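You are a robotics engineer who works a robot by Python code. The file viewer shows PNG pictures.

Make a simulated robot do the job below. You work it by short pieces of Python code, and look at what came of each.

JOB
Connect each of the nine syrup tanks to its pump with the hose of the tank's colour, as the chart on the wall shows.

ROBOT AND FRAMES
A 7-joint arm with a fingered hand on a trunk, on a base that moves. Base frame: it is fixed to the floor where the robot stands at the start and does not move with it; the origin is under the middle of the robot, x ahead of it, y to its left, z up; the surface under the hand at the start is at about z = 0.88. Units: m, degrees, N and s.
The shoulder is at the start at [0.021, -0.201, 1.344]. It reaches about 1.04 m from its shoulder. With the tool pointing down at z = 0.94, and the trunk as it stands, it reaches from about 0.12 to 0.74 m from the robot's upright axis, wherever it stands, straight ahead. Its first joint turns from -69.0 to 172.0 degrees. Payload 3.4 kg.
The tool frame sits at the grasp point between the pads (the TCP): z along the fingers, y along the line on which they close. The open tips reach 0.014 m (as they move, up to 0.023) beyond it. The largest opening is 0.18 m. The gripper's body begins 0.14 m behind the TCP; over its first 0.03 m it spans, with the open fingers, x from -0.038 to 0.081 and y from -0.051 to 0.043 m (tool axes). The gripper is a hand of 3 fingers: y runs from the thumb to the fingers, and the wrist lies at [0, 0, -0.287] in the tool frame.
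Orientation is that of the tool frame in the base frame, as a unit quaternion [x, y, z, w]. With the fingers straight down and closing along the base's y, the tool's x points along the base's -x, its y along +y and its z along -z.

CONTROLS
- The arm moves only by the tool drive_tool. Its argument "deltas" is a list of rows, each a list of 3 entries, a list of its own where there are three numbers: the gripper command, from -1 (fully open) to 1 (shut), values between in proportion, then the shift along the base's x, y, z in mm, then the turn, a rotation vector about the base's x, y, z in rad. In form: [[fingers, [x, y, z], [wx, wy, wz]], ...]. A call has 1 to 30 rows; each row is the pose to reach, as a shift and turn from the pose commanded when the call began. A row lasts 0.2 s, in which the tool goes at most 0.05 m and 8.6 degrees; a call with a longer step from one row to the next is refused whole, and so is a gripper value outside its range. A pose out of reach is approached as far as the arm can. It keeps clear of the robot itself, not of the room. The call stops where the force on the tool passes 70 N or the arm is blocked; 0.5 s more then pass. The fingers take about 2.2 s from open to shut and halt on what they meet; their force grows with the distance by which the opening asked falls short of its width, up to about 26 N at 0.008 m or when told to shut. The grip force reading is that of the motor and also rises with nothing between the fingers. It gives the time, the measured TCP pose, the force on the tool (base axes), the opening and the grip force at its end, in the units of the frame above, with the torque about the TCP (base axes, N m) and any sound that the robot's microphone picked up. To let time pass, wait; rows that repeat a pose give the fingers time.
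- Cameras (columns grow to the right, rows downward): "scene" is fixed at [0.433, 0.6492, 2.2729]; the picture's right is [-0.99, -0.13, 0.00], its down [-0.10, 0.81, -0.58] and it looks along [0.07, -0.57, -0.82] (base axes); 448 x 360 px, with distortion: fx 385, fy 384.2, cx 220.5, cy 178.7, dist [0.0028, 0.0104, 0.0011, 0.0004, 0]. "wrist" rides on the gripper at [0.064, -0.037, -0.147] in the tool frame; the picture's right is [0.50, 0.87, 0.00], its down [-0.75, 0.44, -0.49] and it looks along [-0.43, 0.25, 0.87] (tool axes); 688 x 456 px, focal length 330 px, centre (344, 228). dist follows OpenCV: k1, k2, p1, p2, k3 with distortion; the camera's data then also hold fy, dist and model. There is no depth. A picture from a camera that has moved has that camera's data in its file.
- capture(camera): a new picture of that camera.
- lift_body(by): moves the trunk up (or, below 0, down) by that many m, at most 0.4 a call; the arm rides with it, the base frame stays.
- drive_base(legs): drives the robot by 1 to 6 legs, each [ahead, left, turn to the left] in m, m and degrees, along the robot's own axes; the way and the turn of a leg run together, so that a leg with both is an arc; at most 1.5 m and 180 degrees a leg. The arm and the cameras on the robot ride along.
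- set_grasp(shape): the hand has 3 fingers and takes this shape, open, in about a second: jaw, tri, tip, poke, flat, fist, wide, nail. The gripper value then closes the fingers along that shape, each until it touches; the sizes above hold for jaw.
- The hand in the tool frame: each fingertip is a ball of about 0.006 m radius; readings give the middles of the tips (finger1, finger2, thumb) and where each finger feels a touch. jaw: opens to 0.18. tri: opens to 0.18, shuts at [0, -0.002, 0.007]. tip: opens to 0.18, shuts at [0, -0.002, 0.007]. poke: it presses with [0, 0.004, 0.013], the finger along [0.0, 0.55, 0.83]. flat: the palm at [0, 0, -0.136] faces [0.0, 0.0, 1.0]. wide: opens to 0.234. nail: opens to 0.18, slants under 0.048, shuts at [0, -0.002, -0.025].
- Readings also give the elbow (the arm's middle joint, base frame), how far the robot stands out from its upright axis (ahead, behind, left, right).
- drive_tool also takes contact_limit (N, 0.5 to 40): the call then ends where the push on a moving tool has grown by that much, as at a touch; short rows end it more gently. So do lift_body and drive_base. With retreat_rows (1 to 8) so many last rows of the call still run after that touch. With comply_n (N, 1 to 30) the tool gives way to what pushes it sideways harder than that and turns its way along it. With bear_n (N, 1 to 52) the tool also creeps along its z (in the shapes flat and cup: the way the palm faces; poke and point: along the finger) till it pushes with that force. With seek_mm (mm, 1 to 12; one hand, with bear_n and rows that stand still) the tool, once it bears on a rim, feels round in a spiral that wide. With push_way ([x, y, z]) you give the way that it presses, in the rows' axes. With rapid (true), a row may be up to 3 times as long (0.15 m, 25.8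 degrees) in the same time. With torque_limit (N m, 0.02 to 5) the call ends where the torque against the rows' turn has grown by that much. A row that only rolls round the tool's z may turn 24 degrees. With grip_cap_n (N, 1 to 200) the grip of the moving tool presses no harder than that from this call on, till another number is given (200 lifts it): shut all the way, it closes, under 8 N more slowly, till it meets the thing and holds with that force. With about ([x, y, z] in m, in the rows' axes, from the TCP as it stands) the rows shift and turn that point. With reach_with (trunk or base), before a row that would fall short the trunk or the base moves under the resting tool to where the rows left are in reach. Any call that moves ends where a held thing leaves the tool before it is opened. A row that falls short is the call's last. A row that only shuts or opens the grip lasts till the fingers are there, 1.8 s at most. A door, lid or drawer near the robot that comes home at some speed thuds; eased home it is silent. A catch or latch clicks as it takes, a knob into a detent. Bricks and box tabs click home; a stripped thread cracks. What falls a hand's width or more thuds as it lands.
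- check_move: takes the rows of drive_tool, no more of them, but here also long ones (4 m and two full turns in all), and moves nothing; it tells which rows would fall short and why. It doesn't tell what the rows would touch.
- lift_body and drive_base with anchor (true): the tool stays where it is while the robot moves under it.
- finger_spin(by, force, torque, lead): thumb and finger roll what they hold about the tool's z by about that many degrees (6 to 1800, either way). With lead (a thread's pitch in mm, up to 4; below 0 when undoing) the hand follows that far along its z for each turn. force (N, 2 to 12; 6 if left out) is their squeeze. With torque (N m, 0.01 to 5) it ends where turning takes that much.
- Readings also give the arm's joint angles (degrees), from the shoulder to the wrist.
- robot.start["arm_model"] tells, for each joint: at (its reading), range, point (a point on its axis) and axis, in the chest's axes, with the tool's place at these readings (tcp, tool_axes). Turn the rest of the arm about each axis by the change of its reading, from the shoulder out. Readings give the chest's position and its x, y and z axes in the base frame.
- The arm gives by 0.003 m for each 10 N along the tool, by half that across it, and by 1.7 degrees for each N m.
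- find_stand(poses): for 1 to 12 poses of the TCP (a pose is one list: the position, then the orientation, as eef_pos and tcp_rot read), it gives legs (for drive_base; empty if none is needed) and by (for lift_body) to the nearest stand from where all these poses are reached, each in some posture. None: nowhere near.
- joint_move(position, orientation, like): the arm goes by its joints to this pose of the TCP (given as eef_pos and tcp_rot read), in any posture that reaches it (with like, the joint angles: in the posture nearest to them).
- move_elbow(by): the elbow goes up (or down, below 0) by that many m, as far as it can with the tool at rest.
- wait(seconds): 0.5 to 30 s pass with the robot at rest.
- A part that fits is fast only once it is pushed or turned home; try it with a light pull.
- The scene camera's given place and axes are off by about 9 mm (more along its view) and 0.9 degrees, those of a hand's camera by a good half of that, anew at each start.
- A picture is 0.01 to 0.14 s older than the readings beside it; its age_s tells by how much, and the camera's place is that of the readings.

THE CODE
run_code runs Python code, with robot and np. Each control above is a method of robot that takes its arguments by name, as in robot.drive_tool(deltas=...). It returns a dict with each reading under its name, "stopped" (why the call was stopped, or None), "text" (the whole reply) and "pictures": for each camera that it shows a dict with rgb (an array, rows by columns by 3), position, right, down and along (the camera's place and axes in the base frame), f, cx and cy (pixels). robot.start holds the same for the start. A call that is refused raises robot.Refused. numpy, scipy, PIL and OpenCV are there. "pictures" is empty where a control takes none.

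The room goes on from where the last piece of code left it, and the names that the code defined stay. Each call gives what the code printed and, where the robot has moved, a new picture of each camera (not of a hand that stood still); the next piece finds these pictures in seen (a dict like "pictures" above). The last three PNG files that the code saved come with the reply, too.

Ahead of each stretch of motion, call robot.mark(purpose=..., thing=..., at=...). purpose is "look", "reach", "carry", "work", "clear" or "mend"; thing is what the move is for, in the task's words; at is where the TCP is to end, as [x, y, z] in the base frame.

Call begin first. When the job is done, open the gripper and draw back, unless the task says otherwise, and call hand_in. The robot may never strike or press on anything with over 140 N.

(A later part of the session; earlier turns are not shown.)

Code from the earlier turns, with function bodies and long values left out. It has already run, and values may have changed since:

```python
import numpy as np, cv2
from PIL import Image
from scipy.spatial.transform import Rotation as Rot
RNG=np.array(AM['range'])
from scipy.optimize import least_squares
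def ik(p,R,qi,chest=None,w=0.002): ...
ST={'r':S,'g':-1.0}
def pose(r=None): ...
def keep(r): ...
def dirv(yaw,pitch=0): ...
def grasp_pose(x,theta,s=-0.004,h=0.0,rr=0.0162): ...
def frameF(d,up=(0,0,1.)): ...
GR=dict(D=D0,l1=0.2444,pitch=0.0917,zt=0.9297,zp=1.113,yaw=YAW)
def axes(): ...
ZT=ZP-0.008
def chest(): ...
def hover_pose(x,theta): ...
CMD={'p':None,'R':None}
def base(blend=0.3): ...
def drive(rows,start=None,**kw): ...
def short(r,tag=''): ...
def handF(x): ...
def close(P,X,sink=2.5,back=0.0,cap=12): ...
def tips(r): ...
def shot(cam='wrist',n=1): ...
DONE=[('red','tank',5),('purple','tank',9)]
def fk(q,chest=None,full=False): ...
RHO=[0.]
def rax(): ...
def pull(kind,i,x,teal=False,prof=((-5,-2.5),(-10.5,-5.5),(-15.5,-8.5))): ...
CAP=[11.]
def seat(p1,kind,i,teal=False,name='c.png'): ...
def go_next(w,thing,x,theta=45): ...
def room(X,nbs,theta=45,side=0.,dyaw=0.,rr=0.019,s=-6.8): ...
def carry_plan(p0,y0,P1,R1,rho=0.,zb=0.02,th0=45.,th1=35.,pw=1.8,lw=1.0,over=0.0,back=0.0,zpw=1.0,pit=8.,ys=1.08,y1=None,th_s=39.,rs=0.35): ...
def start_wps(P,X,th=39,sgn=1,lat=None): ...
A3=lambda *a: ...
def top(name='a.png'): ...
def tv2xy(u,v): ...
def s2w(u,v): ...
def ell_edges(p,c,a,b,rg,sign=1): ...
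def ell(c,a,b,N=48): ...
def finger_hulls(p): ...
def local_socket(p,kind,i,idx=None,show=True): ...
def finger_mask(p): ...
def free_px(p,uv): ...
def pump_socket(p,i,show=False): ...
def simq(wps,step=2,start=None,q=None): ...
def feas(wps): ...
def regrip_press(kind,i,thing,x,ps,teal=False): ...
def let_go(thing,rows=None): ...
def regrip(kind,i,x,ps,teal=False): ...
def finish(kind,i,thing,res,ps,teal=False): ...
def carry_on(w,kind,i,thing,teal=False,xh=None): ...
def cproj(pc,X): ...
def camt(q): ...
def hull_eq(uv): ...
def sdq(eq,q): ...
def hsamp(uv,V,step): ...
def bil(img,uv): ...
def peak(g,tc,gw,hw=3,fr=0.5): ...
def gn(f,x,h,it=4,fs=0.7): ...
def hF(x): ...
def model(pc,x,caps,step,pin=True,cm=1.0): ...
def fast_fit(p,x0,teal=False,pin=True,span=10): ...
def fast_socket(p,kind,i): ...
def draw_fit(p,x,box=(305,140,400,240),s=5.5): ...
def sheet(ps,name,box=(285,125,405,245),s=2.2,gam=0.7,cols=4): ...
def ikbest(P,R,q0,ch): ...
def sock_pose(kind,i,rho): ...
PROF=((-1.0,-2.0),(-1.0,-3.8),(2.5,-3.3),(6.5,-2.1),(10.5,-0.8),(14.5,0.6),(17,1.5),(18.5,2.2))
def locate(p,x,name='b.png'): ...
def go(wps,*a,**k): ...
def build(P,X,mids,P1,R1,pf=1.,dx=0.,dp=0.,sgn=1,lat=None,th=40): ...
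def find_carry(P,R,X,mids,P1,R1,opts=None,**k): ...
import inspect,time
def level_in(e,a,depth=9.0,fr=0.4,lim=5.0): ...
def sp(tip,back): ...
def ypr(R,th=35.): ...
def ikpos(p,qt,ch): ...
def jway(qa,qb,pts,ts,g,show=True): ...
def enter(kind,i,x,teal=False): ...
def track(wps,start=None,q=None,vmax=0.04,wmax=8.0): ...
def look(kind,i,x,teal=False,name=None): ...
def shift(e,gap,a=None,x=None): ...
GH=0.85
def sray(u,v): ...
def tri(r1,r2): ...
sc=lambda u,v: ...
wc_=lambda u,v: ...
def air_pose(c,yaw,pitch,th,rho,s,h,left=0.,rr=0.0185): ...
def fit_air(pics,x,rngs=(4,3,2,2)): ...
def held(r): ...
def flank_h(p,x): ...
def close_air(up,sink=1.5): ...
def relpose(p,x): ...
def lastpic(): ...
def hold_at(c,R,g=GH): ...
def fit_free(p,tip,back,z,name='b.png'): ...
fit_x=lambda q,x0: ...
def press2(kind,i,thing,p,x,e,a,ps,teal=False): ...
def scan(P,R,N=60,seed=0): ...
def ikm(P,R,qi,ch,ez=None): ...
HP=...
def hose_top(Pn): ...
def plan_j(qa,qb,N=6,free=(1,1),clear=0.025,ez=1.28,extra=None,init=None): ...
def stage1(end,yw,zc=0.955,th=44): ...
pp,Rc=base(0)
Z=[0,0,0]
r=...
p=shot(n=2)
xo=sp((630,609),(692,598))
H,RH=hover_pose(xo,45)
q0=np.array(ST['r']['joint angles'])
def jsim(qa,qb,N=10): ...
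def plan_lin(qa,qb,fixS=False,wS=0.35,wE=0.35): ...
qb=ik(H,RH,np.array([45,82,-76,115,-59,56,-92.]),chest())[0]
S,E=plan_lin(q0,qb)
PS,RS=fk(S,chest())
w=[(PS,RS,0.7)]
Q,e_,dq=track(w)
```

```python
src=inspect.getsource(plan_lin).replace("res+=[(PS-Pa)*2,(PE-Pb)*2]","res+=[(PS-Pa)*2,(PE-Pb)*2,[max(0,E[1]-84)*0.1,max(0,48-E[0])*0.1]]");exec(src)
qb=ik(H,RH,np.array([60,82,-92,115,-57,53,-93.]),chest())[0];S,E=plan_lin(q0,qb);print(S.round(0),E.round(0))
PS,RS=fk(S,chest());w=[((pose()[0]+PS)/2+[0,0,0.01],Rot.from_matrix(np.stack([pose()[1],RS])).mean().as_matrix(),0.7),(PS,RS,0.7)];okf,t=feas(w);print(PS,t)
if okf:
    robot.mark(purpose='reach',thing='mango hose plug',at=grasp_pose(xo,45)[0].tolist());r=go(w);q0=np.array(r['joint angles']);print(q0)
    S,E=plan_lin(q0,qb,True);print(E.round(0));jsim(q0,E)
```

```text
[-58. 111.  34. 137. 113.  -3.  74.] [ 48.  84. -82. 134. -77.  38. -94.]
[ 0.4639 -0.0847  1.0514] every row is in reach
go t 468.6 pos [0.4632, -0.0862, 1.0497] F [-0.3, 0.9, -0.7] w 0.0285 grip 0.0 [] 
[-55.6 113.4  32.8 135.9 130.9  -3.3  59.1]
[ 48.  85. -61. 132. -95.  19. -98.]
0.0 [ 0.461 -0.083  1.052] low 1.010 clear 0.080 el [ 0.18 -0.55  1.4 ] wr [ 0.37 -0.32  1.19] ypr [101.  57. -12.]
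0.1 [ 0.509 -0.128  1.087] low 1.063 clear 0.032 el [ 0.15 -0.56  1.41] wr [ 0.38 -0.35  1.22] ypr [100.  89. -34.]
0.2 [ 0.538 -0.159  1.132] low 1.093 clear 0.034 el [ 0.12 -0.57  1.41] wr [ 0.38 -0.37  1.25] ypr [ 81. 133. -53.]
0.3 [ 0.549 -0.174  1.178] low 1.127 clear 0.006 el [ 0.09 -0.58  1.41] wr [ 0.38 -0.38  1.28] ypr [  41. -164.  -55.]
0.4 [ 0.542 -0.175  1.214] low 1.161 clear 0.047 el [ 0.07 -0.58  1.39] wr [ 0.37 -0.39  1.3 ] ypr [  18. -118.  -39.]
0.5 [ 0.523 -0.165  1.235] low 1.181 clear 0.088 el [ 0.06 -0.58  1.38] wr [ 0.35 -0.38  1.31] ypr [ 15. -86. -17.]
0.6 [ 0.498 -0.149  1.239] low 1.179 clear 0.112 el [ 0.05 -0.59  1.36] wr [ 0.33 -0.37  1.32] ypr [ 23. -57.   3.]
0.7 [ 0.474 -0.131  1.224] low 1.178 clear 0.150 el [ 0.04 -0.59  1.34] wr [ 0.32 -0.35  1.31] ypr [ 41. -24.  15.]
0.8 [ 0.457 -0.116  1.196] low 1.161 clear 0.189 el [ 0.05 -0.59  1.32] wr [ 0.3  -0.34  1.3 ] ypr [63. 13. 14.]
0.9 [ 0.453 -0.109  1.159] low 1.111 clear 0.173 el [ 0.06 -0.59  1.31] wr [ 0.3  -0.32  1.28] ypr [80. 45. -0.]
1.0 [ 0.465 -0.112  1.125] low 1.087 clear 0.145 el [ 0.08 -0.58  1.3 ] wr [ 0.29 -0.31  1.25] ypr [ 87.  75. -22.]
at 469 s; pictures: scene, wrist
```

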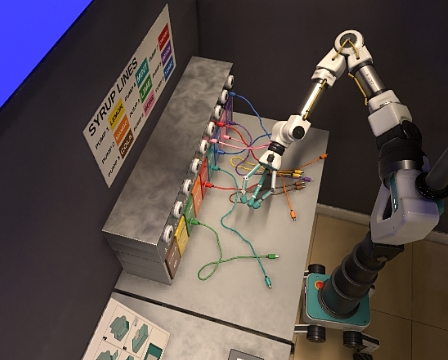

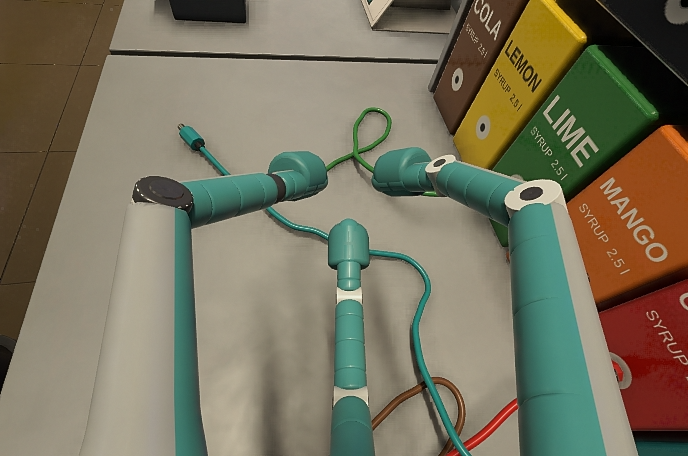

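```python
def jeval(S,E):
    ch=chest();n,l=axes();PS,PE=fk(S,ch)[0],fk(E,ch)[0];o=[]
    for t in np.linspace(0,1,21):
        p_,R_,J,_=fk(S+(E-S)*t,ch,True);Pn=p_+HP[:,:3]@R_.T;d=PE-PS;k=np.clip((p_-PS)@d/(d@d),0,1)
        o.append((np.linalg.norm(p_-PS-d*k),(Pn[:,2]-HP[:,3]-hose_top(Pn)).min(),(GR['D']-Pn@n-HP[:,3]).min(),(Pn[:,2]-HP[:,3]).min()))
    o=np.array(o);print(E.round(0),PE.round(3),'dev %.3f hose %.3f rack %.3f low %.3f'%(o[:,0].max(),o[:,1].min(),o[:,2].min(),o[:,3].min()))
for E_ in ([48,84,-82,134,-77,38,-94],[48,84,-78,130,-72,42,-94],[48,82,-72,128,-80,35,-94],[48,80,-70,126,-75,45,-94],[48,82,-68,130,-85,30,-96]): jeval(q0,np.array(E_,float))
```

```text
[ 48.  84. -82. 134. -77.  38. -94.] [ 0.255 -0.089  0.979] dev 0.154 hose -0.028 rack 0.091 low 0.954
[ 48.  84. -78. 130. -72.  42. -94.] [ 0.286 -0.108  0.986] dev 0.178 hose -0.032 rack 0.081 low 0.961
[ 48.  82. -72. 128. -80.  35. -94.] [ 0.37  -0.109  1.007] dev 0.192 hose -0.028 rack 0.075 low 0.982
[ 48.  80. -70. 126. -75.  45. -94.] [ 0.347 -0.11   1.004] dev 0.211 hose -0.027 rack 0.069 low 0.979
[ 48.  82. -68. 130. -85.  30. -96.] [ 0.401 -0.097  1.045] dev 0.196 hose -0.007 rack 0.077 low 1.010
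at 469 s; pictures: none, as the robot has not moved
```

```python
def jmove(E):
    PE,RE=fk(np.array(E,float),chest());r=keep(robot.joint_move(position=PE.tolist(),orientation=Rot.from_matrix(RE).as_quat().tolist(),like=list(map(float,E))));CMD['p']=None;short(r,'joint');print(r['joint angles'],r['elbow']);return r
r=jmove([48,84,-82,134,-77,38,-94])
w=[(H+[-0.01,0.015,0.025],RH,0.7),(H,RH,0.7)];Q,e_,dq=track(w);print(Q[-1].round(0),feas(w))
if not r['stopped'] and r['joint angles'][5]>0:
    r=go(w);print(r['joint angles'],r['elbow']);p=shot(n=2);X=locate(p,xo)
```

```text
joint t 474.5 pos [0.2538, -0.0876, 0.9793] F [0.3, -0.4, 0.0] w 0.0285 grip 0.1 [] 
[43.1, 83.8, -76.2, 134.9, -78.6, 38.8, -91.8] [0.0751, -0.5815, 1.2783]
[ 43.  81. -76. 113. -59.  54. -93.] (True, 'every row is in reach')
go t 476.2 pos [0.3118, -0.1672, 0.937] F [1.0, 0.3, 1.9] w 0.0285 grip 0.0 [] 
[46.5, 80.7, -79.1, 114.2, -59.7, 53.9, -92.1] [0.0945, -0.574, 1.266]
plug [  0.2918  -0.1468 107.8205] moved [ 2.5 -1.1  6. ] rms 0.60 frac 0.84
at 476 s; pictures: scene, wrist, b.png
```

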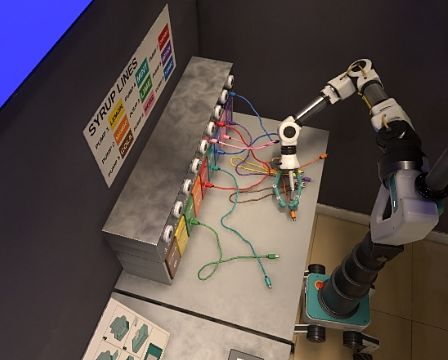

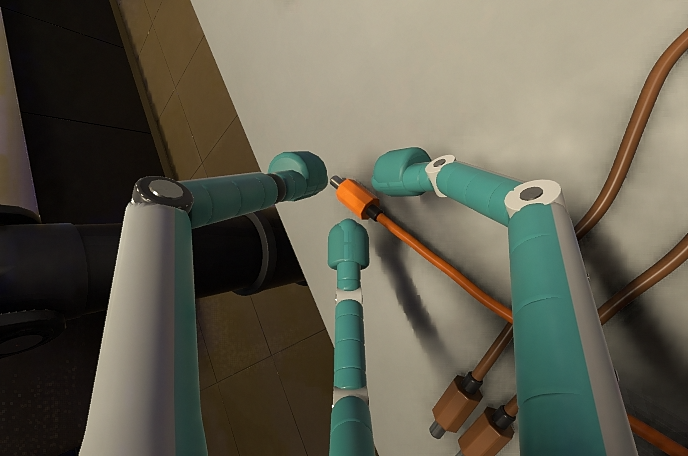

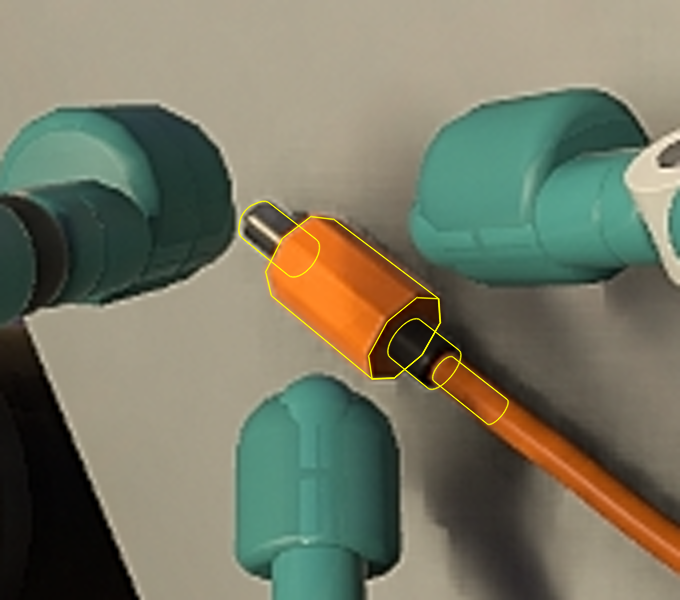

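```python
P,R=grasp_pose(X,45,s=-0.0072);P1,R1=sock_pose('tank',4,-20);print(P1)
def best_carry(mk,opts):
    out=[]
    for o_ in opts:
        w_=mk(o_);Q,e_,dq=track([(P,R,0.7)]+w_);mg=np.minimum(Q-RNG[:,0],RNG[:,1]-Q).min();f_=feas([(P,R,0.7)]+w_)[0];print(o_,'err %.3f'%e_,dq.round(0),'margin %.0f'%mg,'q2 max %.0f'%Q[:,1].max(),Q[-1].round(0),f_);out.append(w_)
    return out
mk=lambda pt:build(P,X,[(0.345,-0.115,0.975,80,-6,pt*0.6),(0.42,-0.10,1.0,52,-13,pt),(0.495,-0.098,0.995,24,-18,pt),(0.565,-0.104,0.968,2,-20,pt*0.3)],P1,R1,sgn=-1,th=40)
ws=best_carry(mk,(-6,-3,0,4,8))
```

```text
[ 0.6286 -0.1181  0.9506]
-6 err 0.025 [ 88.  29. 109.   6.  14.   7.  94.] margin 0 q2 max 82 [ 111.   17. -147.  117. -164.   61.  161.] False
-3 err 0.027 [ 95.  25. 117.   7.  20.   8. 101.] margin 0 q2 max 82 [ 111.   17. -147.  117. -164.   61.  161.] False
0 err 0.028 [107.  31. 133.   7.  27.   9. 121.] margin 0 q2 max 83 [ 111.   17. -147.  117. -164.   61.  161.] True
4 err 0.000 [17.  6. 20.  5. 20. 15. 18.] margin 12 q2 max 83 [  73.   47. -117.  118.   -7.  -65.  -49.] True
8 err 0.000 [ 7.  6.  7.  6.  7. 11.  4.] margin 11 q2 max 83 [ 32.  43. -68. 118.  -9. -66. -83.] True
at 476 s; pictures: scene, wrist
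```

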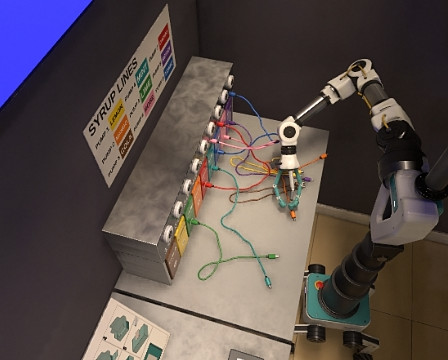

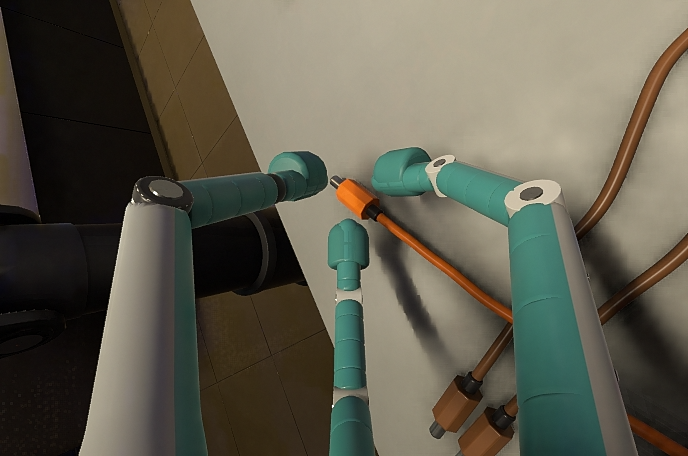

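```python
def descend(X,theta,g=0.71,side=0.0,s=-0.0062):
    P,R=grasp_pose(X,theta,s=s);o=frameF(dirv(X[2]))[:,1]*side/1000
    r=go([(P+o+[0,0,0.022],R,g),(P+o+[0,0,0.005],R,g)],vmax=0.015,tag='over')
    r=go([(P+o+[0,0,-0.0075],R,g)],vmax=0.002,ease=False,contact_limit=2.5,tag='touch')
    p,Rm=pose();h=[float(round((p+Rm@np.array(t))[2]-ZT,4)) for t in r['fingertips']];print('   off (mm, along/side/up)',((p-P)@frameF(dirv(X[2]))*1000).round(1),'tip heights',h)
    return P,R,max(h[:2])<0.0115
src=inspect.getsource(press2).replace("prof=[(f+ex*min(1,(j+1)/2),k) for","ku=float(np.clip((0.5-h)/4,0.25,1));prof=[(f+ex*min(1,(j+1)/2),k*ku) for").replace("if r['stopped'] and 'left the tool' in r['stopped']:","if (r['stopped'] and 'left the tool' in r['stopped']) or r['grip_force']<12:").replace("((-5,-2.5),(-10,-5),(-14,-7))","((-5,-2.5*ku),(-10,-5*ku),(-14,-7*ku))");exec(src)
def finish(kind,i,thing,res,ps,teal=False):
    sk,x,e,a=res;n,l,u=rax();Z=[0,0,0]
    if not(e[0]>3.8 and abs(a[0])<8 and abs(a[1]-1.5)<7 and held(ST['r'])): print('not ready to press');return False,x
    h,s_=flank_h(ps[-1],x);print('   flank height',h,'along',s_);robot.mark(purpose='work',thing=thing,at=(pose()[0]+n*0.01).tolist())
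    if h is None: return False,x
    if h>2.9:
        if np.array(ST['r']['ft_force'])@n>-2.5 and e[0]<6:
            r=drive([[GH,(n*f+u*k).tolist(),Z] for f,k in ((2,-0.5),(4,-0.8),(5.5,-0.8))],contact_limit=4.5);short(r,'on');p,sk,x,e,a=look(kind,i,x,teal);ps.append(p)
        for k in range(2):
            xb=x.copy();xb[:3]-=handF(x)[:,0]*(0.001+max(e[0]-6.5,0)/1000)
            p,x,e,a=regrip(kind,i,xb,ps,teal);h,s_=flank_h(p,x)
            if h is not None and h<1.5 and s_<-2.2: break
        return press2(kind,i,thing,p,x,e,a,ps,teal)
    ex=float(np.clip(6.5-e[0],0,2.5));dn=max(0,h-0.5)*0.8;prof=[(f+ex*min(1,(j+1)/2),k-dn*min(1,(j+1)/2)) for j,(f,k) in enumerate(PROF)];g=0.92;pl_=((-5,-2.5),(-10.5,-5),(-15.5,-7.5))
    lat=float(np.clip(np.radians(a[0]+2)*25,-2.5,2.5))
    r=drive([[g,(n*f+u*k+l*lat*min(1,(j+1)/2)).tolist(),Z] for j,(f,k) in enumerate(prof)],contact_limit=21,grip_cap_n=200);short(r,'press');tips(r)
    if 'snap' not in r['text']:
        ps.append(shot());print('NO SNAP');return False,x
    if (r['stopped'] and 'left the tool' in r['stopped']) or r['grip_force']<12: ps.append(shot());print('snapped, fingers slipped off');return True,x
    p,sk,x,e=pull(kind,i,x,teal,pl_);ps.append(p)
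    return True,x
def connect(P,X,w,kind,i,thing,rho=0.,teal=False,xh=None,sink=4.5):
    RHO[0]=rho;r=close(P,X,sink=sink,cap=CAP[0]);t=np.array(r['fingertips'])*1000
    if not held(r) or (t[0,1]+t[1,1])/2-t[2,1]<14.5: print('poor hold, not lifted');return False,None,[shot()]
    return carry_on(w,kind,i,thing,teal,xh)
wc=best_carry(mk,(9,))[0]
P,R,okd=descend(X,45,s=-0.0072)
if okd: ok,x,ps=connect(P,X,wc,'tank',4,'mango hose plug',rho=-20,sink=5)
```

```text
9 err 0.000 [10.  7. 10.  6.  7. 11.  4.] margin 11 q2 max 83 [ 27.  40. -61. 118.  -9. -66. -89.] True
over t 478.2 pos [0.295, -0.1543, 0.9032] F [-0.6, -1.3, 0.3] w 0.0264 grip 0.0 [] 
touch t 479.7 pos [0.2934, -0.1539, 0.8971] F [0.9, 0.3, 1.5] w 0.0268 grip 0.2 ['touch: [[0.0143, 0.0122, 0.0143], [-0.0145, 0.012, 0.0142], -]'] STOP: stopped in row 5: the force on the tool changed by as much as was asked; the commanded pose now lies on the ro
   off (mm, along/side/up) [-0.8  0.6 -0.4] tip heights [0.0072, 0.0063, 0.0258]
close t 481.0 pos [0.2948, -0.1548, 0.8946] F [-0.2, -0.1, 3.4] w 0.0216 grip 11.2 ['mean force: [-0.24, -0.51, 3.18]', 'touch: [[0.0078, 0.005, 0.0068], [-0.0076, 0.0048, 0.0063], [-0.0004, -0.0105, 0.0092]]'] 
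   tips [[12.0, 4.9, 6.0], [-12.3, 4.5, 5.8], [0.1, -13.3, 4.9]] D 18.0
go t 484.2 pos [0.6255, -0.1182, 0.952] F [-0.2, -0.4, 0.3] w 0.0189 grip 10.7 ['touch: [[0.0084, 0.0061, 0.0063], [-0.0081, 0.0065, 0.0062], [-0.0003, -0.0047, 0.0081]]'] 
   tips [[11.9, 6.1, 6.0], [-10.5, 5.4, 6.4], [-0.1, -8.8, 5.5]] D 14.6
   cmd-meas [ 3.1  0.1 -1.4] [20.7, 36.3, -53.3, 118.9, -9.7, -65.7, -95.6]
look t 484.2 x [ 0.7  2.1 13.5] [33.8  2.4  0.1] err [-8.   2.2  1.8] [ 2.5 -1.4] sock [ 0.4 -1.2  0.6] (29, 95) (164, 0.46) touch [[-8.5, -7.3, 0.7], [-8.1, 9.1, 0.4], [-0.6, 1.0, 8.7]]
slide t 486.8 pos [0.6405, -0.1208, 0.9486] F [0.9, 0.0, 0.0] w 0.0189 grip 11.1 ['touch: [[0.009, 0.0047, 0.0059], [-0.0079, 0.0051, 0.0061], [-0.0006, -0.0054, 0.0071]]'] STOP: stopped in row 6: the force on the tool changed by as much as was asked; the commanded pose now lies on the ro
   tips [[13.2, 4.7, 5.6], [-12.0, 4.1, 6.0], [-0.1, -9.4, 3.9]] D 13.8
   travel depth 7.2
look t 486.8 x [ 0.9  1.5 13.4] [33.   2.2 -0.3] err [ 5.6 -0.   1.2] [ 2.4 -2.2] sock [-0.7 -1.3 -1.3] (19, 95) (162, 0.47) touch [[-8.3, -7.8, 1.4], [-7.7, 9.1, 0.9], [-1.5, 1.5, 9.2]]
   flank height 1.3618374740567711 along -8.03224424242691
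press t 488.9 pos [0.6523, -0.1211, 0.951] F [-15.8, -1.3, 0.6] w 0.0181 grip 26.3 ['touch: [[0.0092, 0.0066, 0.0062], [-0.0066, 0.0072, 0.006], [0.0012, -0.0008, 0.005]]', 'heard: snap'] 
   tips [[12.2, 6.6, 5.6], [-10.2, 7.0, 6.0], [0.1, -2.1, 3.0]] D 8.9
pull t 490.0 pos [0.6489, -0.12, 0.9479] F [5.5, -3.9, 4.9] w 0.0181 grip 25.6 ['touch: [[0.009, 0.0033, 0.0065], [-0.0072, 0.0039, 0.0059], [0.0008, -0.0048, 0.0069]]'] 
look t 490.0 x [ 1.7  2.4 14.7] [35.2 -0.2 -0.5] err [13.8 -0.2 -1. ] [-0.2  0.7] sock [ 0.7 -1.4  0.2] (11, 97) (123, 0.55) touch [[-7.1, -7.4, 4.0], [-8.1, 8.8, 3.9], [-2.2, 0.8, 10.4]]
   pull 6.0 N, depth 13.8
OK
at 490 s; pictures: scene, wrist, a.png
```

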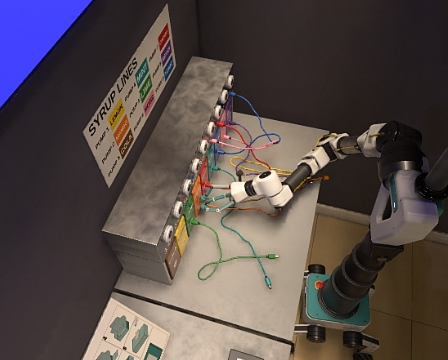

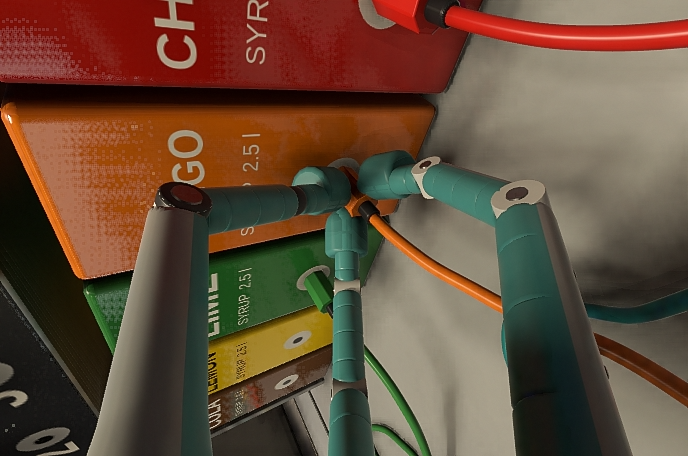

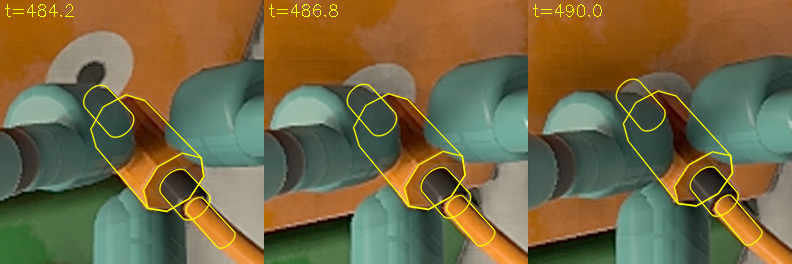

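```python
DONE.append(('orange','tank',4));pS=top()
xt=sp((259,505),(316,483));xg=sp((421,538),(413,482));print(xt,xg,ST['r']['elbow'])
q0=np.array(ST['r']['joint angles']);H,RH=hover_pose(xt,45);P,R=grasp_pose(xt,45)
for qi in ([40,50,-70,110,-50,40,-110],[70,55,-100,110,-50,40,-100]):
    q,e_=ik(H,RH,np.array(qi,float),chest());print(q.round(0),round(e_,4),fk(q,chest(),True)[2][3].round(2))
for i in (4,5):
  for ro in (-52,40,50,58):
    P1,R1=sock_pose('pump',i,ro);a1=ikm(P1,R1,np.array([50,50,-80,120,0,-70,-80.]),chest());print(i,ro,a1[0].round(0),round(a1[1]),a1[2].round(2))
```

```text
[  0.3698   0.1455 112.8844] [  0.363    0.0476 187.9667] [0.1634, -0.4013, 1.0302]
[ 64.  33. -89.  93. -71.  54. -68.] 0.0 [ 0.33 -0.38  1.18]
[  79.   32. -110.   95.  -54.   42.  -76.] 0.0 [ 0.36 -0.38  1.25]
4 -52 [ 42.  59. -63. 132.   2. -50. -55.] 12 [ 0.18 -0.52  1.17]
4 40 [ 109.   18. -128.  123.   45. -103.  -84.] 12 [ 0.38 -0.3   1.42]
4 50 [ 112.   10. -134.  120.   51. -103.  -86.] 12 [ 0.39 -0.25  1.45]
4 58 [ 113.    5. -137.  118.   53. -105.  -89.] 10 [ 0.39 -0.21  1.45]
5 -52 [ 40.  76. -64. 131.  -1. -34. -47.] 13 [ 0.11 -0.57  1.24]
5 40 [ 107.   33. -129.  130.   33. -103.  -90.] 12 [ 0.35 -0.39  1.4 ]
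5 50 [ 111.   25. -136.  128.   38. -105.  -90.] 10 [ 0.37 -0.35  1.43]
5 58 [  40.   22.  -62.  113.  -31. -114. -166.] 1 [ 0.27 -0.32  1.05]
at 490 s; pictures: a.png
```

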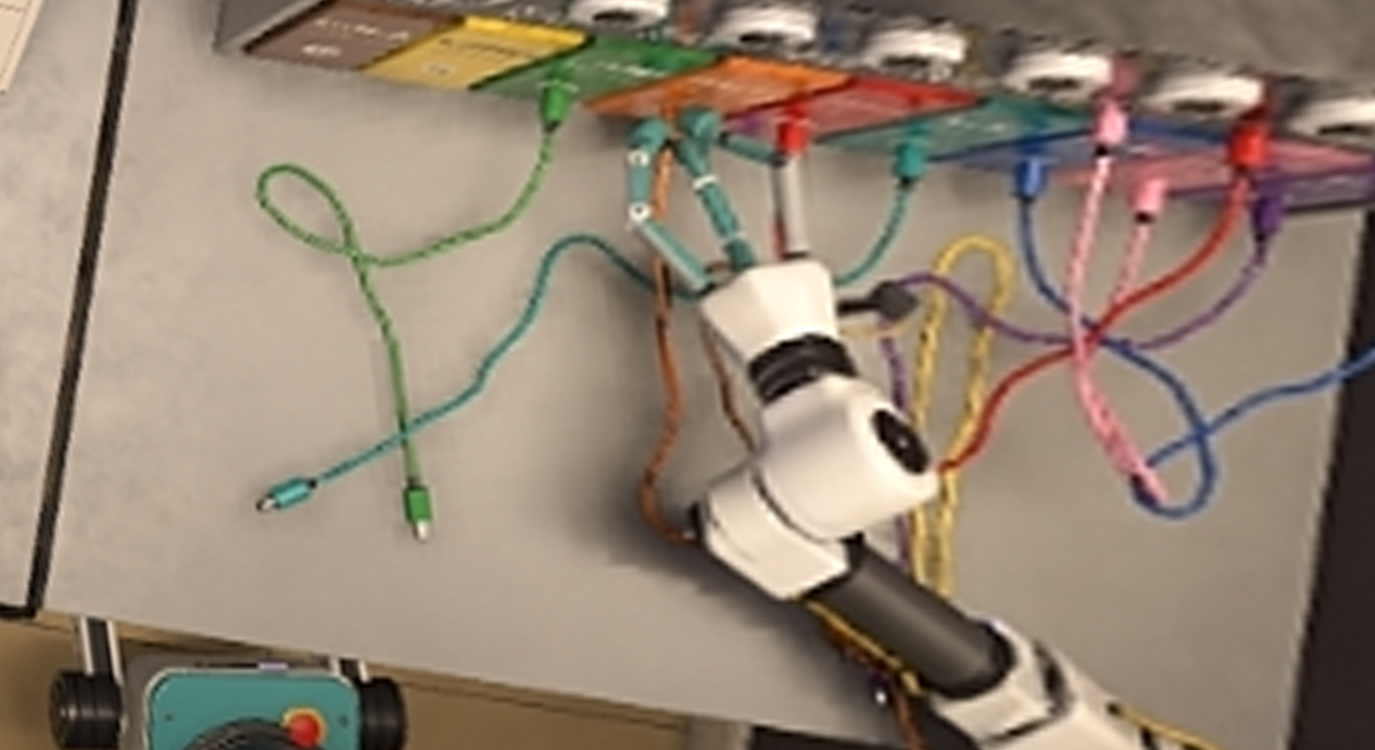

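```python
def track_el(wps,**k):
    Q,e_,dq=track(wps,**k);ch=chest();J=np.array([fk(q,ch,True)[2] for q in Q]);mg=np.minimum(Q-RNG[:,0],RNG[:,1]-Q).min()
    print('err %.3f'%e_,'dq',dq.round(0),'margin %.0f'%mg,'q2 %.0f..%.0f'%(Q[:,1].min(),Q[:,1].max()),'elbow z min %.2f end'%J[:,3,2].min(),J[-1,3].round(2),'wrist-rack %.3f'%(GR['D']-J[:,5]@axes()[0]).min(),Q[-1].round(0),feas(wps)[1][:120]);return Q
n_,l_,u_=rax();p0,Rc=pose();p1=p0-n_*0.032+u_*0.028;qa=ik(p1,Rc,q0,chest())[0]
for qi in ([64,33,-89,93,-71,54,-68],[79,32,-110,95,-54,42,-76]):
    qb=ik(H,RH,np.array(qi,float),chest())[0]
    wj=jway(qa,qb,[(0.565,-0.09,1.015),(0.52,-0.03,1.035),(0.47,0.04,1.025),(0.42,0.10,0.99)],[0.17,0.4,0.63,0.85],0.7)
    w=[(p1,Rc,0.69)]+wj+[(H,RH,0.7)];Q=track_el(w)
```

```text
[ 0.565 -0.09   1.015] yaw/roll/pitch [ 10. -19.  12.] q [ 19.  52. -59. 129. -19. -47. -91.] el [ 0.12 -0.49  1.09] wr [ 0.32 -0.19  1.12]
[ 0.52  -0.03   1.035] yaw/roll/pitch [ 38. -11.  19.] q [ 28.  61. -70. 125. -34. -19. -84.] el [ 0.13 -0.53  1.15] wr [ 0.32 -0.22  1.11]
[0.47  0.04  1.025] yaw/roll/pitch [68. -2. 18.] q [ 43.  59. -79. 116. -48.   9. -78.] el [ 0.18 -0.51  1.16] wr [ 0.37 -0.22  1.11]
[0.42 0.1  0.99] yaw/roll/pitch [96.  3.  5.] q [ 58.  46. -85. 104. -62.  36. -72.] el [ 0.27 -0.46  1.17] wr [ 0.44 -0.15  1.13]
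err 0.000 dq [12.  7. 12.  6.  3.  8.  4.] margin 11 q2 25..61 elbow z min 1.03 end [ 0.38 -0.34  1.34] wrist-rack 0.205 [  97.   25. -136.  101.  -18.   27. -101.] every row is in reach
[ 0.565 -0.09   1.015] yaw/roll/pitch [ 11. -17.  10.] q [ 23.  53. -62. 130. -17. -49. -92.] el [ 0.13 -0.49  1.1 ] wr [ 0.32 -0.19  1.13]
[ 0.52  -0.03   1.035] yaw/roll/pitch [ 37. -10.  16.] q [ 36.  63. -78. 128. -27. -24. -88.] el [ 0.15 -0.53  1.16] wr [ 0.32 -0.22  1.12]
[0.47  0.04  1.025] yaw/roll/pitch [64. -4. 15.] q [ 54.  60. -92. 119. -37.   1. -83.] el [ 0.2  -0.52  1.19] wr [ 0.36 -0.21  1.12]
[0.42 0.1  0.99] yaw/roll/pitch [94.  2.  4.] q [  71.   47. -104.  107.  -47.   25.  -79.] el [ 0.29 -0.46  1.23] wr [ 0.43 -0.15  1.14]
err 0.000 dq [14.  7. 14.  6.  5.  7.  5.] margin 1 q2 20..61 elbow z min 1.03 end [ 0.39 -0.32  1.38] wrist-rack 0.205 [ 103.   20. -146.  105.    5.   23. -121.] every row is in reach
at 490 s; pictures: scene, wrist
```

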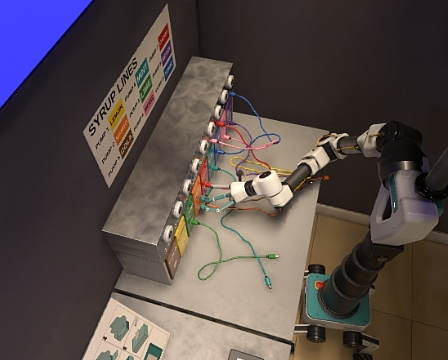

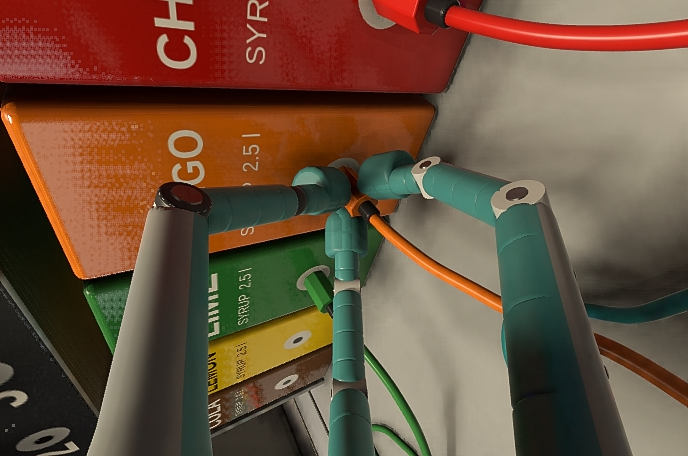

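```python
qb=ik(H,RH,np.array([64,33,-89,93,-71,54,-68.]),chest())[0]
wj=jway(qa,qb,[(0.565,-0.09,1.015),(0.52,-0.03,1.035),(0.47,0.04,1.025),(0.42,0.10,0.99)],[0.17,0.4,0.63,0.85],0.7,False);w=[(p1,Rc,0.69)]+wj+[(H,RH,0.7)]
p1_=let_go('mango hose plug');seat(p1_,'tank',4)
p,X=go_next(w,'mint hose plug',xt);top()
```

```text
let go t 492.3 pos [0.6113, -0.1227, 0.9702] F [0.7, -0.2, -0.9] w 0.028 grip 0.1 [] 
go t 496.7 pos [0.3955, 0.1297, 0.9389] F [0.0, 0.6, -0.4] w 0.0267 grip 0.1 [] 
[99.4, 22.9, -140.2, 102.8, -9.8, 25.0, -108.4] [0.3833, -0.3339, 1.3614]
plug [  0.3682   0.1465 115.8207] moved [-1.6  1.   2.9] rms 0.85 frac 0.87
at 497 s; pictures: scene, wrist, c.png, b.png, a.png
```

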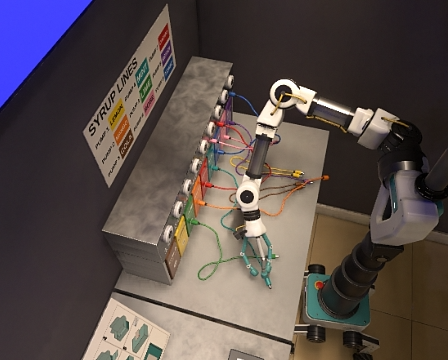

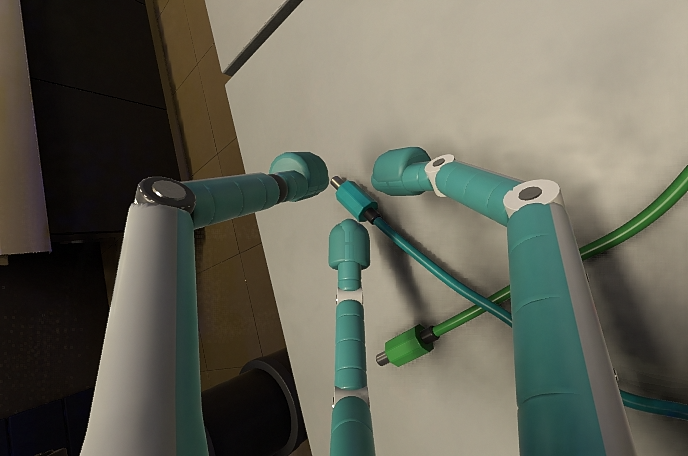

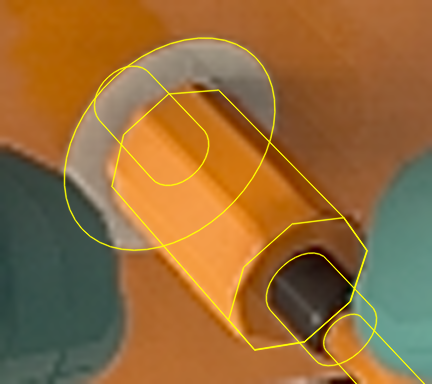

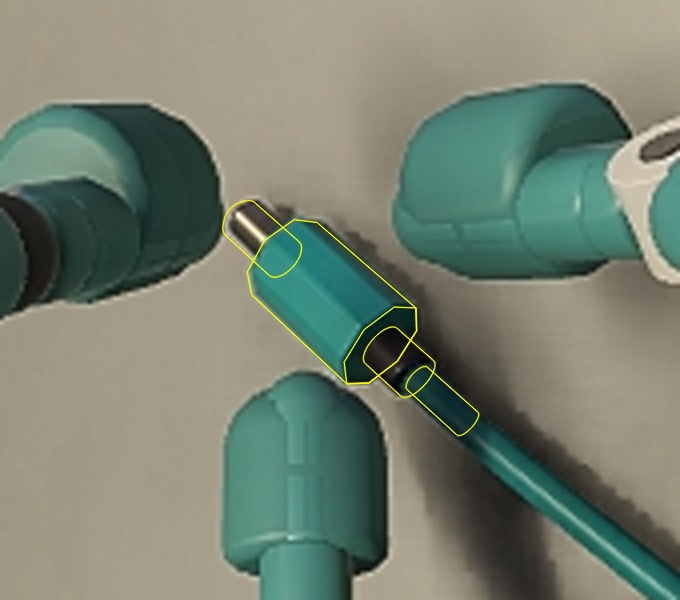

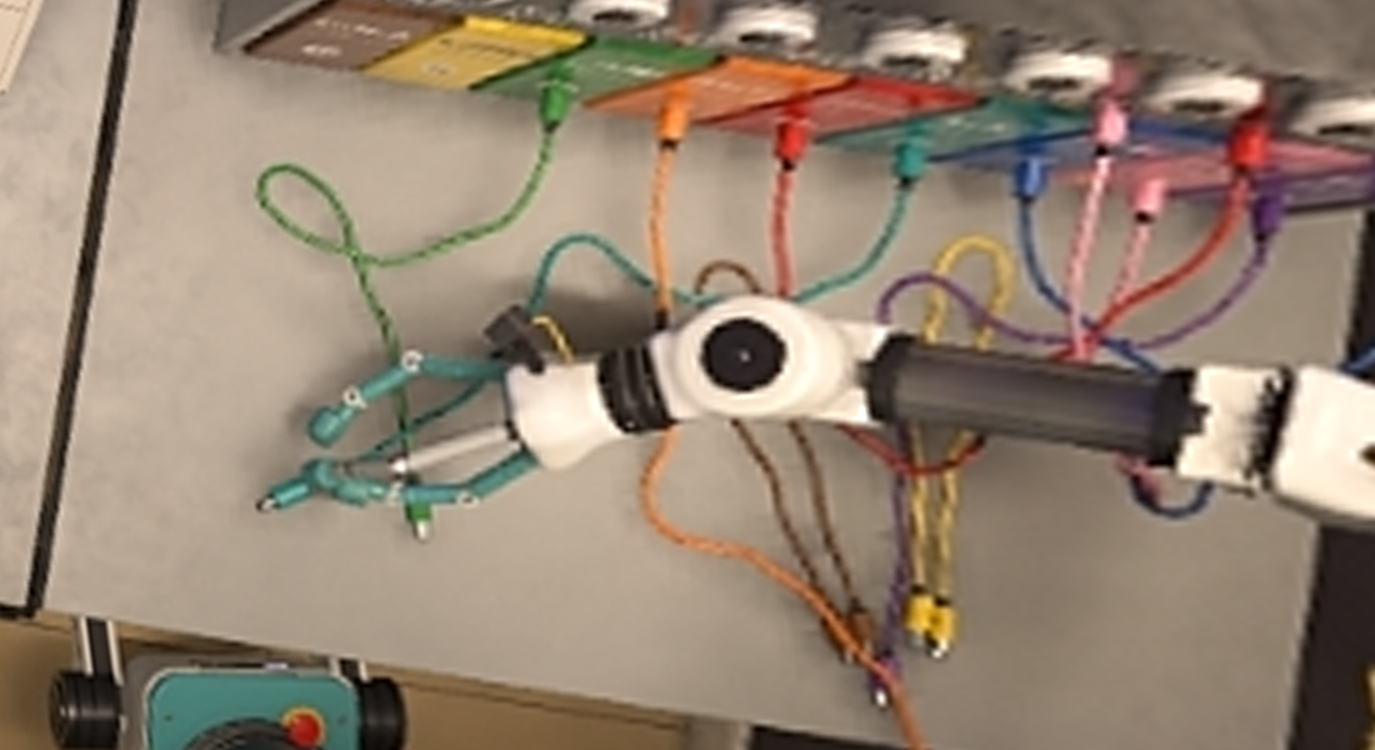

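```python
P,R=grasp_pose(X,45,s=-0.0072)
for ro in (48,-52):
    P1,R1=sock_pose('pump',4,ro);print(ro,P1)
    for pt in (0,8,16):
        wc=build(P,X,[(0.395,0.125,0.985,88,ro*0.15,pt*0.6),(0.45,0.075,1.05,58,ro*0.45,pt),(0.52,0.0,1.095,28,ro*0.75,pt*0.8),(0.585,-0.07,1.117,3,ro*0.95,pt*0.25)],P1,R1,sgn=-1,th=40);track_el([(P,R,0.7)]+wc)
```

```text
48 [ 0.6301 -0.107   1.1257]
err 0.015 dq [26. 12. 27.  7. 11. 16. 27.] margin 0 q2 18..42 elbow z min 1.28 end [ 0.39 -0.29  1.37] wrist-rack 0.207 [ 100.   18. -122.  119.   39. -113.  -95.] every row is in reach
err 0.000 dq [14.  6. 10.  6. 17. 12. 14.] margin 0 q2 18..48 elbow z min 1.23 end [ 0.39 -0.29  1.37] wrist-rack 0.207 [ 100.   18. -122.  119.   39. -113.  -95.] every row is in reach
err 0.000 dq [10.  7. 14.  7.  8. 12. 14.] margin 0 q2 7..52 elbow z min 1.03 end [ 0.28 -0.22  1.04] wrist-rack 0.207 [  39.    7.  -58.  106.  -35. -113. -164.] every row is in reach
-52 [ 0.6279 -0.1234  1.1277]
err 0.000 dq [4. 5. 4. 5. 4. 5. 7.] margin 7 q2 21..66 elbow z min 1.26 end [ 0.2  -0.54  1.26] wrist-rack 0.207 [ 70.  65. -96. 130.  -7. -46. -35.] every row is in reach
err 0.000 dq [5. 5. 6. 4. 2. 6. 7.] margin 7 q2 22..64 elbow z min 1.21 end [ 0.19 -0.53  1.21] wrist-rack 0.207 [ 53.  63. -77. 131.  -2. -47. -46.] every row is in reach
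err 0.000 dq [8. 6. 9. 4. 2. 7. 6.] margin 7 q2 22..60 elbow z min 1.13 end [ 0.17 -0.51  1.14] wrist-rack 0.207 [ 34.  56. -54. 132.   4. -51. -62.] every row is in reach
at 497 s; pictures: scene, wrist
```

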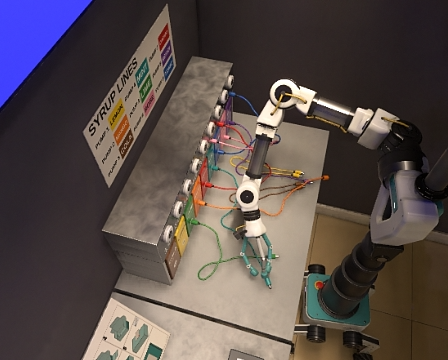

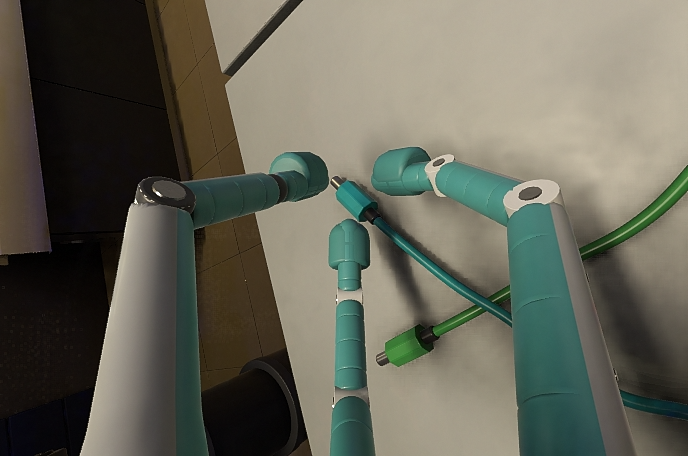

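```python
ro=-54;pt=8;P1,R1=sock_pose('pump',4,ro)
wc=build(P,X,[(0.39,0.13,0.985,88,ro*0.2,pt*0.6),(0.445,0.08,1.05,58,ro*0.5,pt),(0.515,0.0,1.095,28,ro*0.78,pt*0.8),(0.58,-0.078,1.119,3,ro*0.95,pt*0.25)],P1,R1,sgn=-1,th=40);Q=track_el([(P,R,0.7)]+wc)
P,R,okd=descend(X,45,s=-0.0072)
if okd: ok,x,ps=connect(P,X,wc,'pump',4,'mint hose plug',rho=ro,sink=5,teal=True)
```

```text
err 0.000 dq [6. 5. 7. 4. 2. 6. 7.] margin 7 q2 22..65 elbow z min 1.20 end [ 0.18 -0.53  1.2 ] wrist-rack 0.207 [ 48.  63. -72. 131.  -3. -46. -46.] every row is in reach
over t 498.2 pos [0.3708, 0.1409, 0.9029] F [0.8, -1.1, 0.5] w 0.0263 grip 0.0 [] 
touch t 499.7 pos [0.3704, 0.1389, 0.8982] F [-1.0, 0.5, 1.1] w 0.0262 grip 0.0 ['touch: [-, [-0.0145, 0.0132, 0.014], -]'] STOP: stopped in row 5: the force on the tool changed by as much as was asked; the commanded pose now lies on the ro
   off (mm, along/side/up) [-1.4  1.3  0.7] tip heights [0.0084, 0.0079, 0.0288]
close t 501.2 pos [0.3709, 0.1399, 0.8959] F [0.4, -1.2, 3.4] w 0.0217 grip 10.6 ['mean force: [0.07, -0.12, 2.75]', 'touch: [[0.0084, 0.0047, 0.006], [-0.0081, 0.0051, 0.0055], [-0.0003, -0.0096, 0.0078]]'] 
   tips [[12.5, 4.9, 5.5], [-12.1, 5.1, 6.1], [-0.1, -13.2, 4.8]] D 18.2
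go t 504.6 pos [0.6317, -0.1231, 1.1294] F [0.0, -0.3, -0.6] w 0.0184 grip 10.8 ['touch: [[0.0074, 0.006, 0.0055], [-0.0087, 0.0058, 0.006], [-0.0005, -0.0066, 0.0083]]'] 
   tips [[12.1, 5.9, 6.7], [-11.6, 6.9, 6.3], [-0.3, -9.8, 4.7]] D 16.2
   cmd-meas [-3.8 -0.5 -2. ] [52.0, 62.5, -75.7, 130.9, -2.7, -46.4, -44.6]
look t 504.6 x [-1.   1.9 12.5] [36.9  4.7 -9.3] err [-4.7  6.1  3.1] [4.8 1.6] sock [-0.6 -1.   0.4] (29, 42) (131, 0.49) touch [[-8.7, -7.7, 0.9], [-6.9, 8.3, 0.8], [1.7, -0.7, 9.3]]
shift t 506.0 pos [0.6309, -0.1248, 1.1222] F [0.4, 0.1, 0.1] w 0.0185 grip 11.3 ['touch: [[0.0081, 0.0066, 0.0062], [-0.0085, 0.0066, 0.0061], [0.0003, -0.0054, 0.0078]]'] 
look t 506.0 x [-0.5  1.7 12.3] [37.2  4.3 19.6] err [-4.9 -1.9  2.1] [1.5 1.9] sock [-0.4  0.7  2.4] (21, 47) (129, 0.42) touch [[-8.4, -8.0, -0.2], [-7.2, 8.6, -0.2], [0.7, -0.8, 8.4]]
slide t 507.5 pos [0.6378, -0.1226, 1.125] F [-0.5, 0.2, 0.3] w 0.0181 grip 11.3 ['touch: [[0.0089, 0.0083, 0.0059], [-0.0083, 0.0084, 0.0059], [0.0009, -0.0048, 0.0096]]'] STOP: stopped in row 5: the force on the tool changed by as much as was asked; the commanded pose now lies on the ro
   tips [[11.4, 8.3, 6.2], [-10.8, 7.7, 6.0], [-0.7, -9.9, 6.4]] D 17.9
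   travel depth 1.7
look t 507.5 x [ 0.7  3.7 12. ] [33.4  2.9  1.2] err [ 0.  -1.  -2.2] [-0.1 -1.9] sock [-0.7 -1.2  0.6] (21, 31) (134, 0.44) touch [[-8.0, -7.8, -0.5], [-7.2, 9.3, -0.6], [2.7, -0.4, 8.4]]
missed: back off
back t 508.3 pos [0.6324, -0.1238, 1.124] F [-0.3, 0.0, -1.3] w 0.0178 grip 11.3 ['touch: [[0.0092, 0.0068, 0.0061], [-0.0083, 0.0081, 0.0056], [-0.0004, -0.0052, 0.009]]'] 
look t 508.3 x [ 1.   3.3 11.6] [33.8  2.7  2.5] err [-3.8 -2.7 -1.6] [-0.4 -1.4] sock [-0.3  0.1  0.9] (21, 46) (151, 0.42) touch [[-6.9, -7.9, 0.1], [-7.2, 9.6, -0.7], [2.6, 1.2, 8.5]]
slide t 510.9 pos [0.6409, -0.126, 1.1272] F [0.7, -0.2, -1.4] w 0.0178 grip 10.4 ['touch: [[0.0088, 0.008, 0.0063], [-0.0079, 0.0073, 0.0049], [-0.0002, -0.0045, 0.0092]]'] STOP: stopped in row 6: the force on the tool changed by as much as was asked; the commanded pose now lies on the ro
   tips [[11.7, 8.3, 6.0], [-11.8, 6.4, 6.3], [-0.7, -9.9, 6.4]] D 17.2
   travel depth 4.9
look t 510.9 x [ 0.6  3.8 12.5] [33.3  2.2  2.3] err [ 4.3 -0.3  0.9] [-0.8 -1.9] sock [-0.7  0.6  0.7] (18, 46) (138, 0.43) touch [[-7.8, -7.9, -0.1], [-8.0, 8.8, 1.2], [1.8, 0.8, 8.7]]
   flank height 1.2278139488465991 along -7.923106863006755
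press t 513.1 pos [0.6533, -0.1263, 1.1273] F [-16.8, -1.0, -2.7] w 0.019 grip 26.2 ['touch: [[0.009, 0.0092, 0.0051], [-0.0068, 0.0085, 0.0055], [0.0001, -0.0005, 0.0052]]', 'heard: snap'] 
   tips [[12.4, 9.6, 4.4], [-10.9, 9.5, 4.6], [-0.6, -4.2, 2.5]] D 13.8
pull t 514.3 pos [0.6506, -0.1238, 1.1259] F [4.2, -5.7, 1.6] w 0.0187 grip 25.9 ['touch: [[0.0095, 0.0059, 0.0051], [-0.0078, 0.0048, 0.0045], [-0.0001, -0.0047, 0.007]]'] 
look t 514.3 x [ 0.6  2.2 13.2] [39.1  1.3 -1.9] err [15.3  0.   1.4] [-1.3  4.5] sock [-0.5 -1.  -0.1] (10, 45) (110, 0.54) touch [[-8.8, -8.7, 2.2], [-8.2, 8.6, 3.4], [-0.5, 0.7, 9.2]]
   pull 4.9 N, depth 15.3
OK
at 514 s; pictures: scene, wrist, a.png
```

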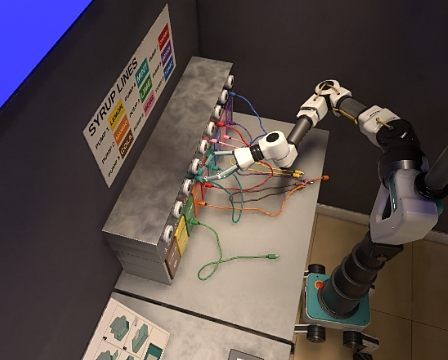

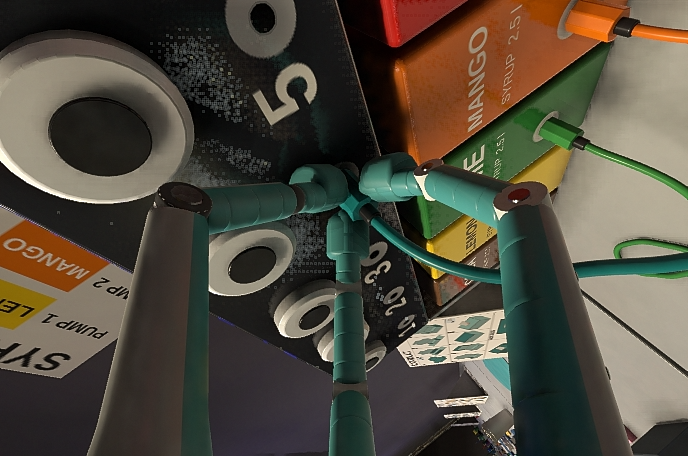

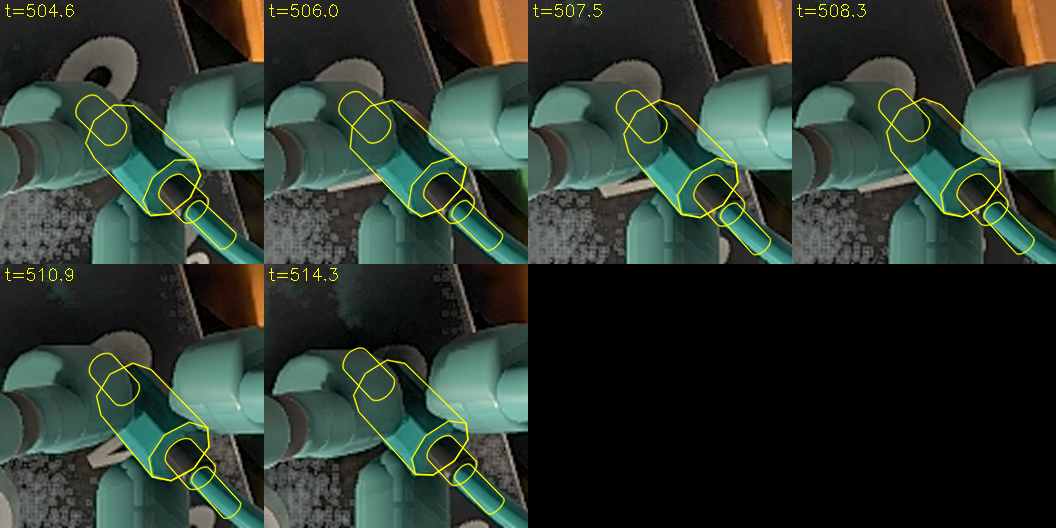

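```python
DONE.append(('teal','pump',4));p1_=let_go('mint hose plug');seat(p1_,'pump',4);pS=top();print(ST['r']['joint angles'],ST['r']['elbow'])
cr=pS['rgb'][150:230,220:340];Image.fromarray(cv2.resize(cr,None,fx=9,fy=9,interpolation=cv2.INTER_CUBIC)).save('b.png')
```

```text
let go t 516.9 pos [0.6123, -0.1369, 1.1418] F [-0.1, -0.3, 0.6] w 0.029 grip 0.1 [] 
[53.1, 65.6, -74.6, 135.8, 2.6, -50.1, -45.5] [0.1725, -0.539, 1.2202]
at 517 s; pictures: scene, wrist, c.png, a.png, b.png
```

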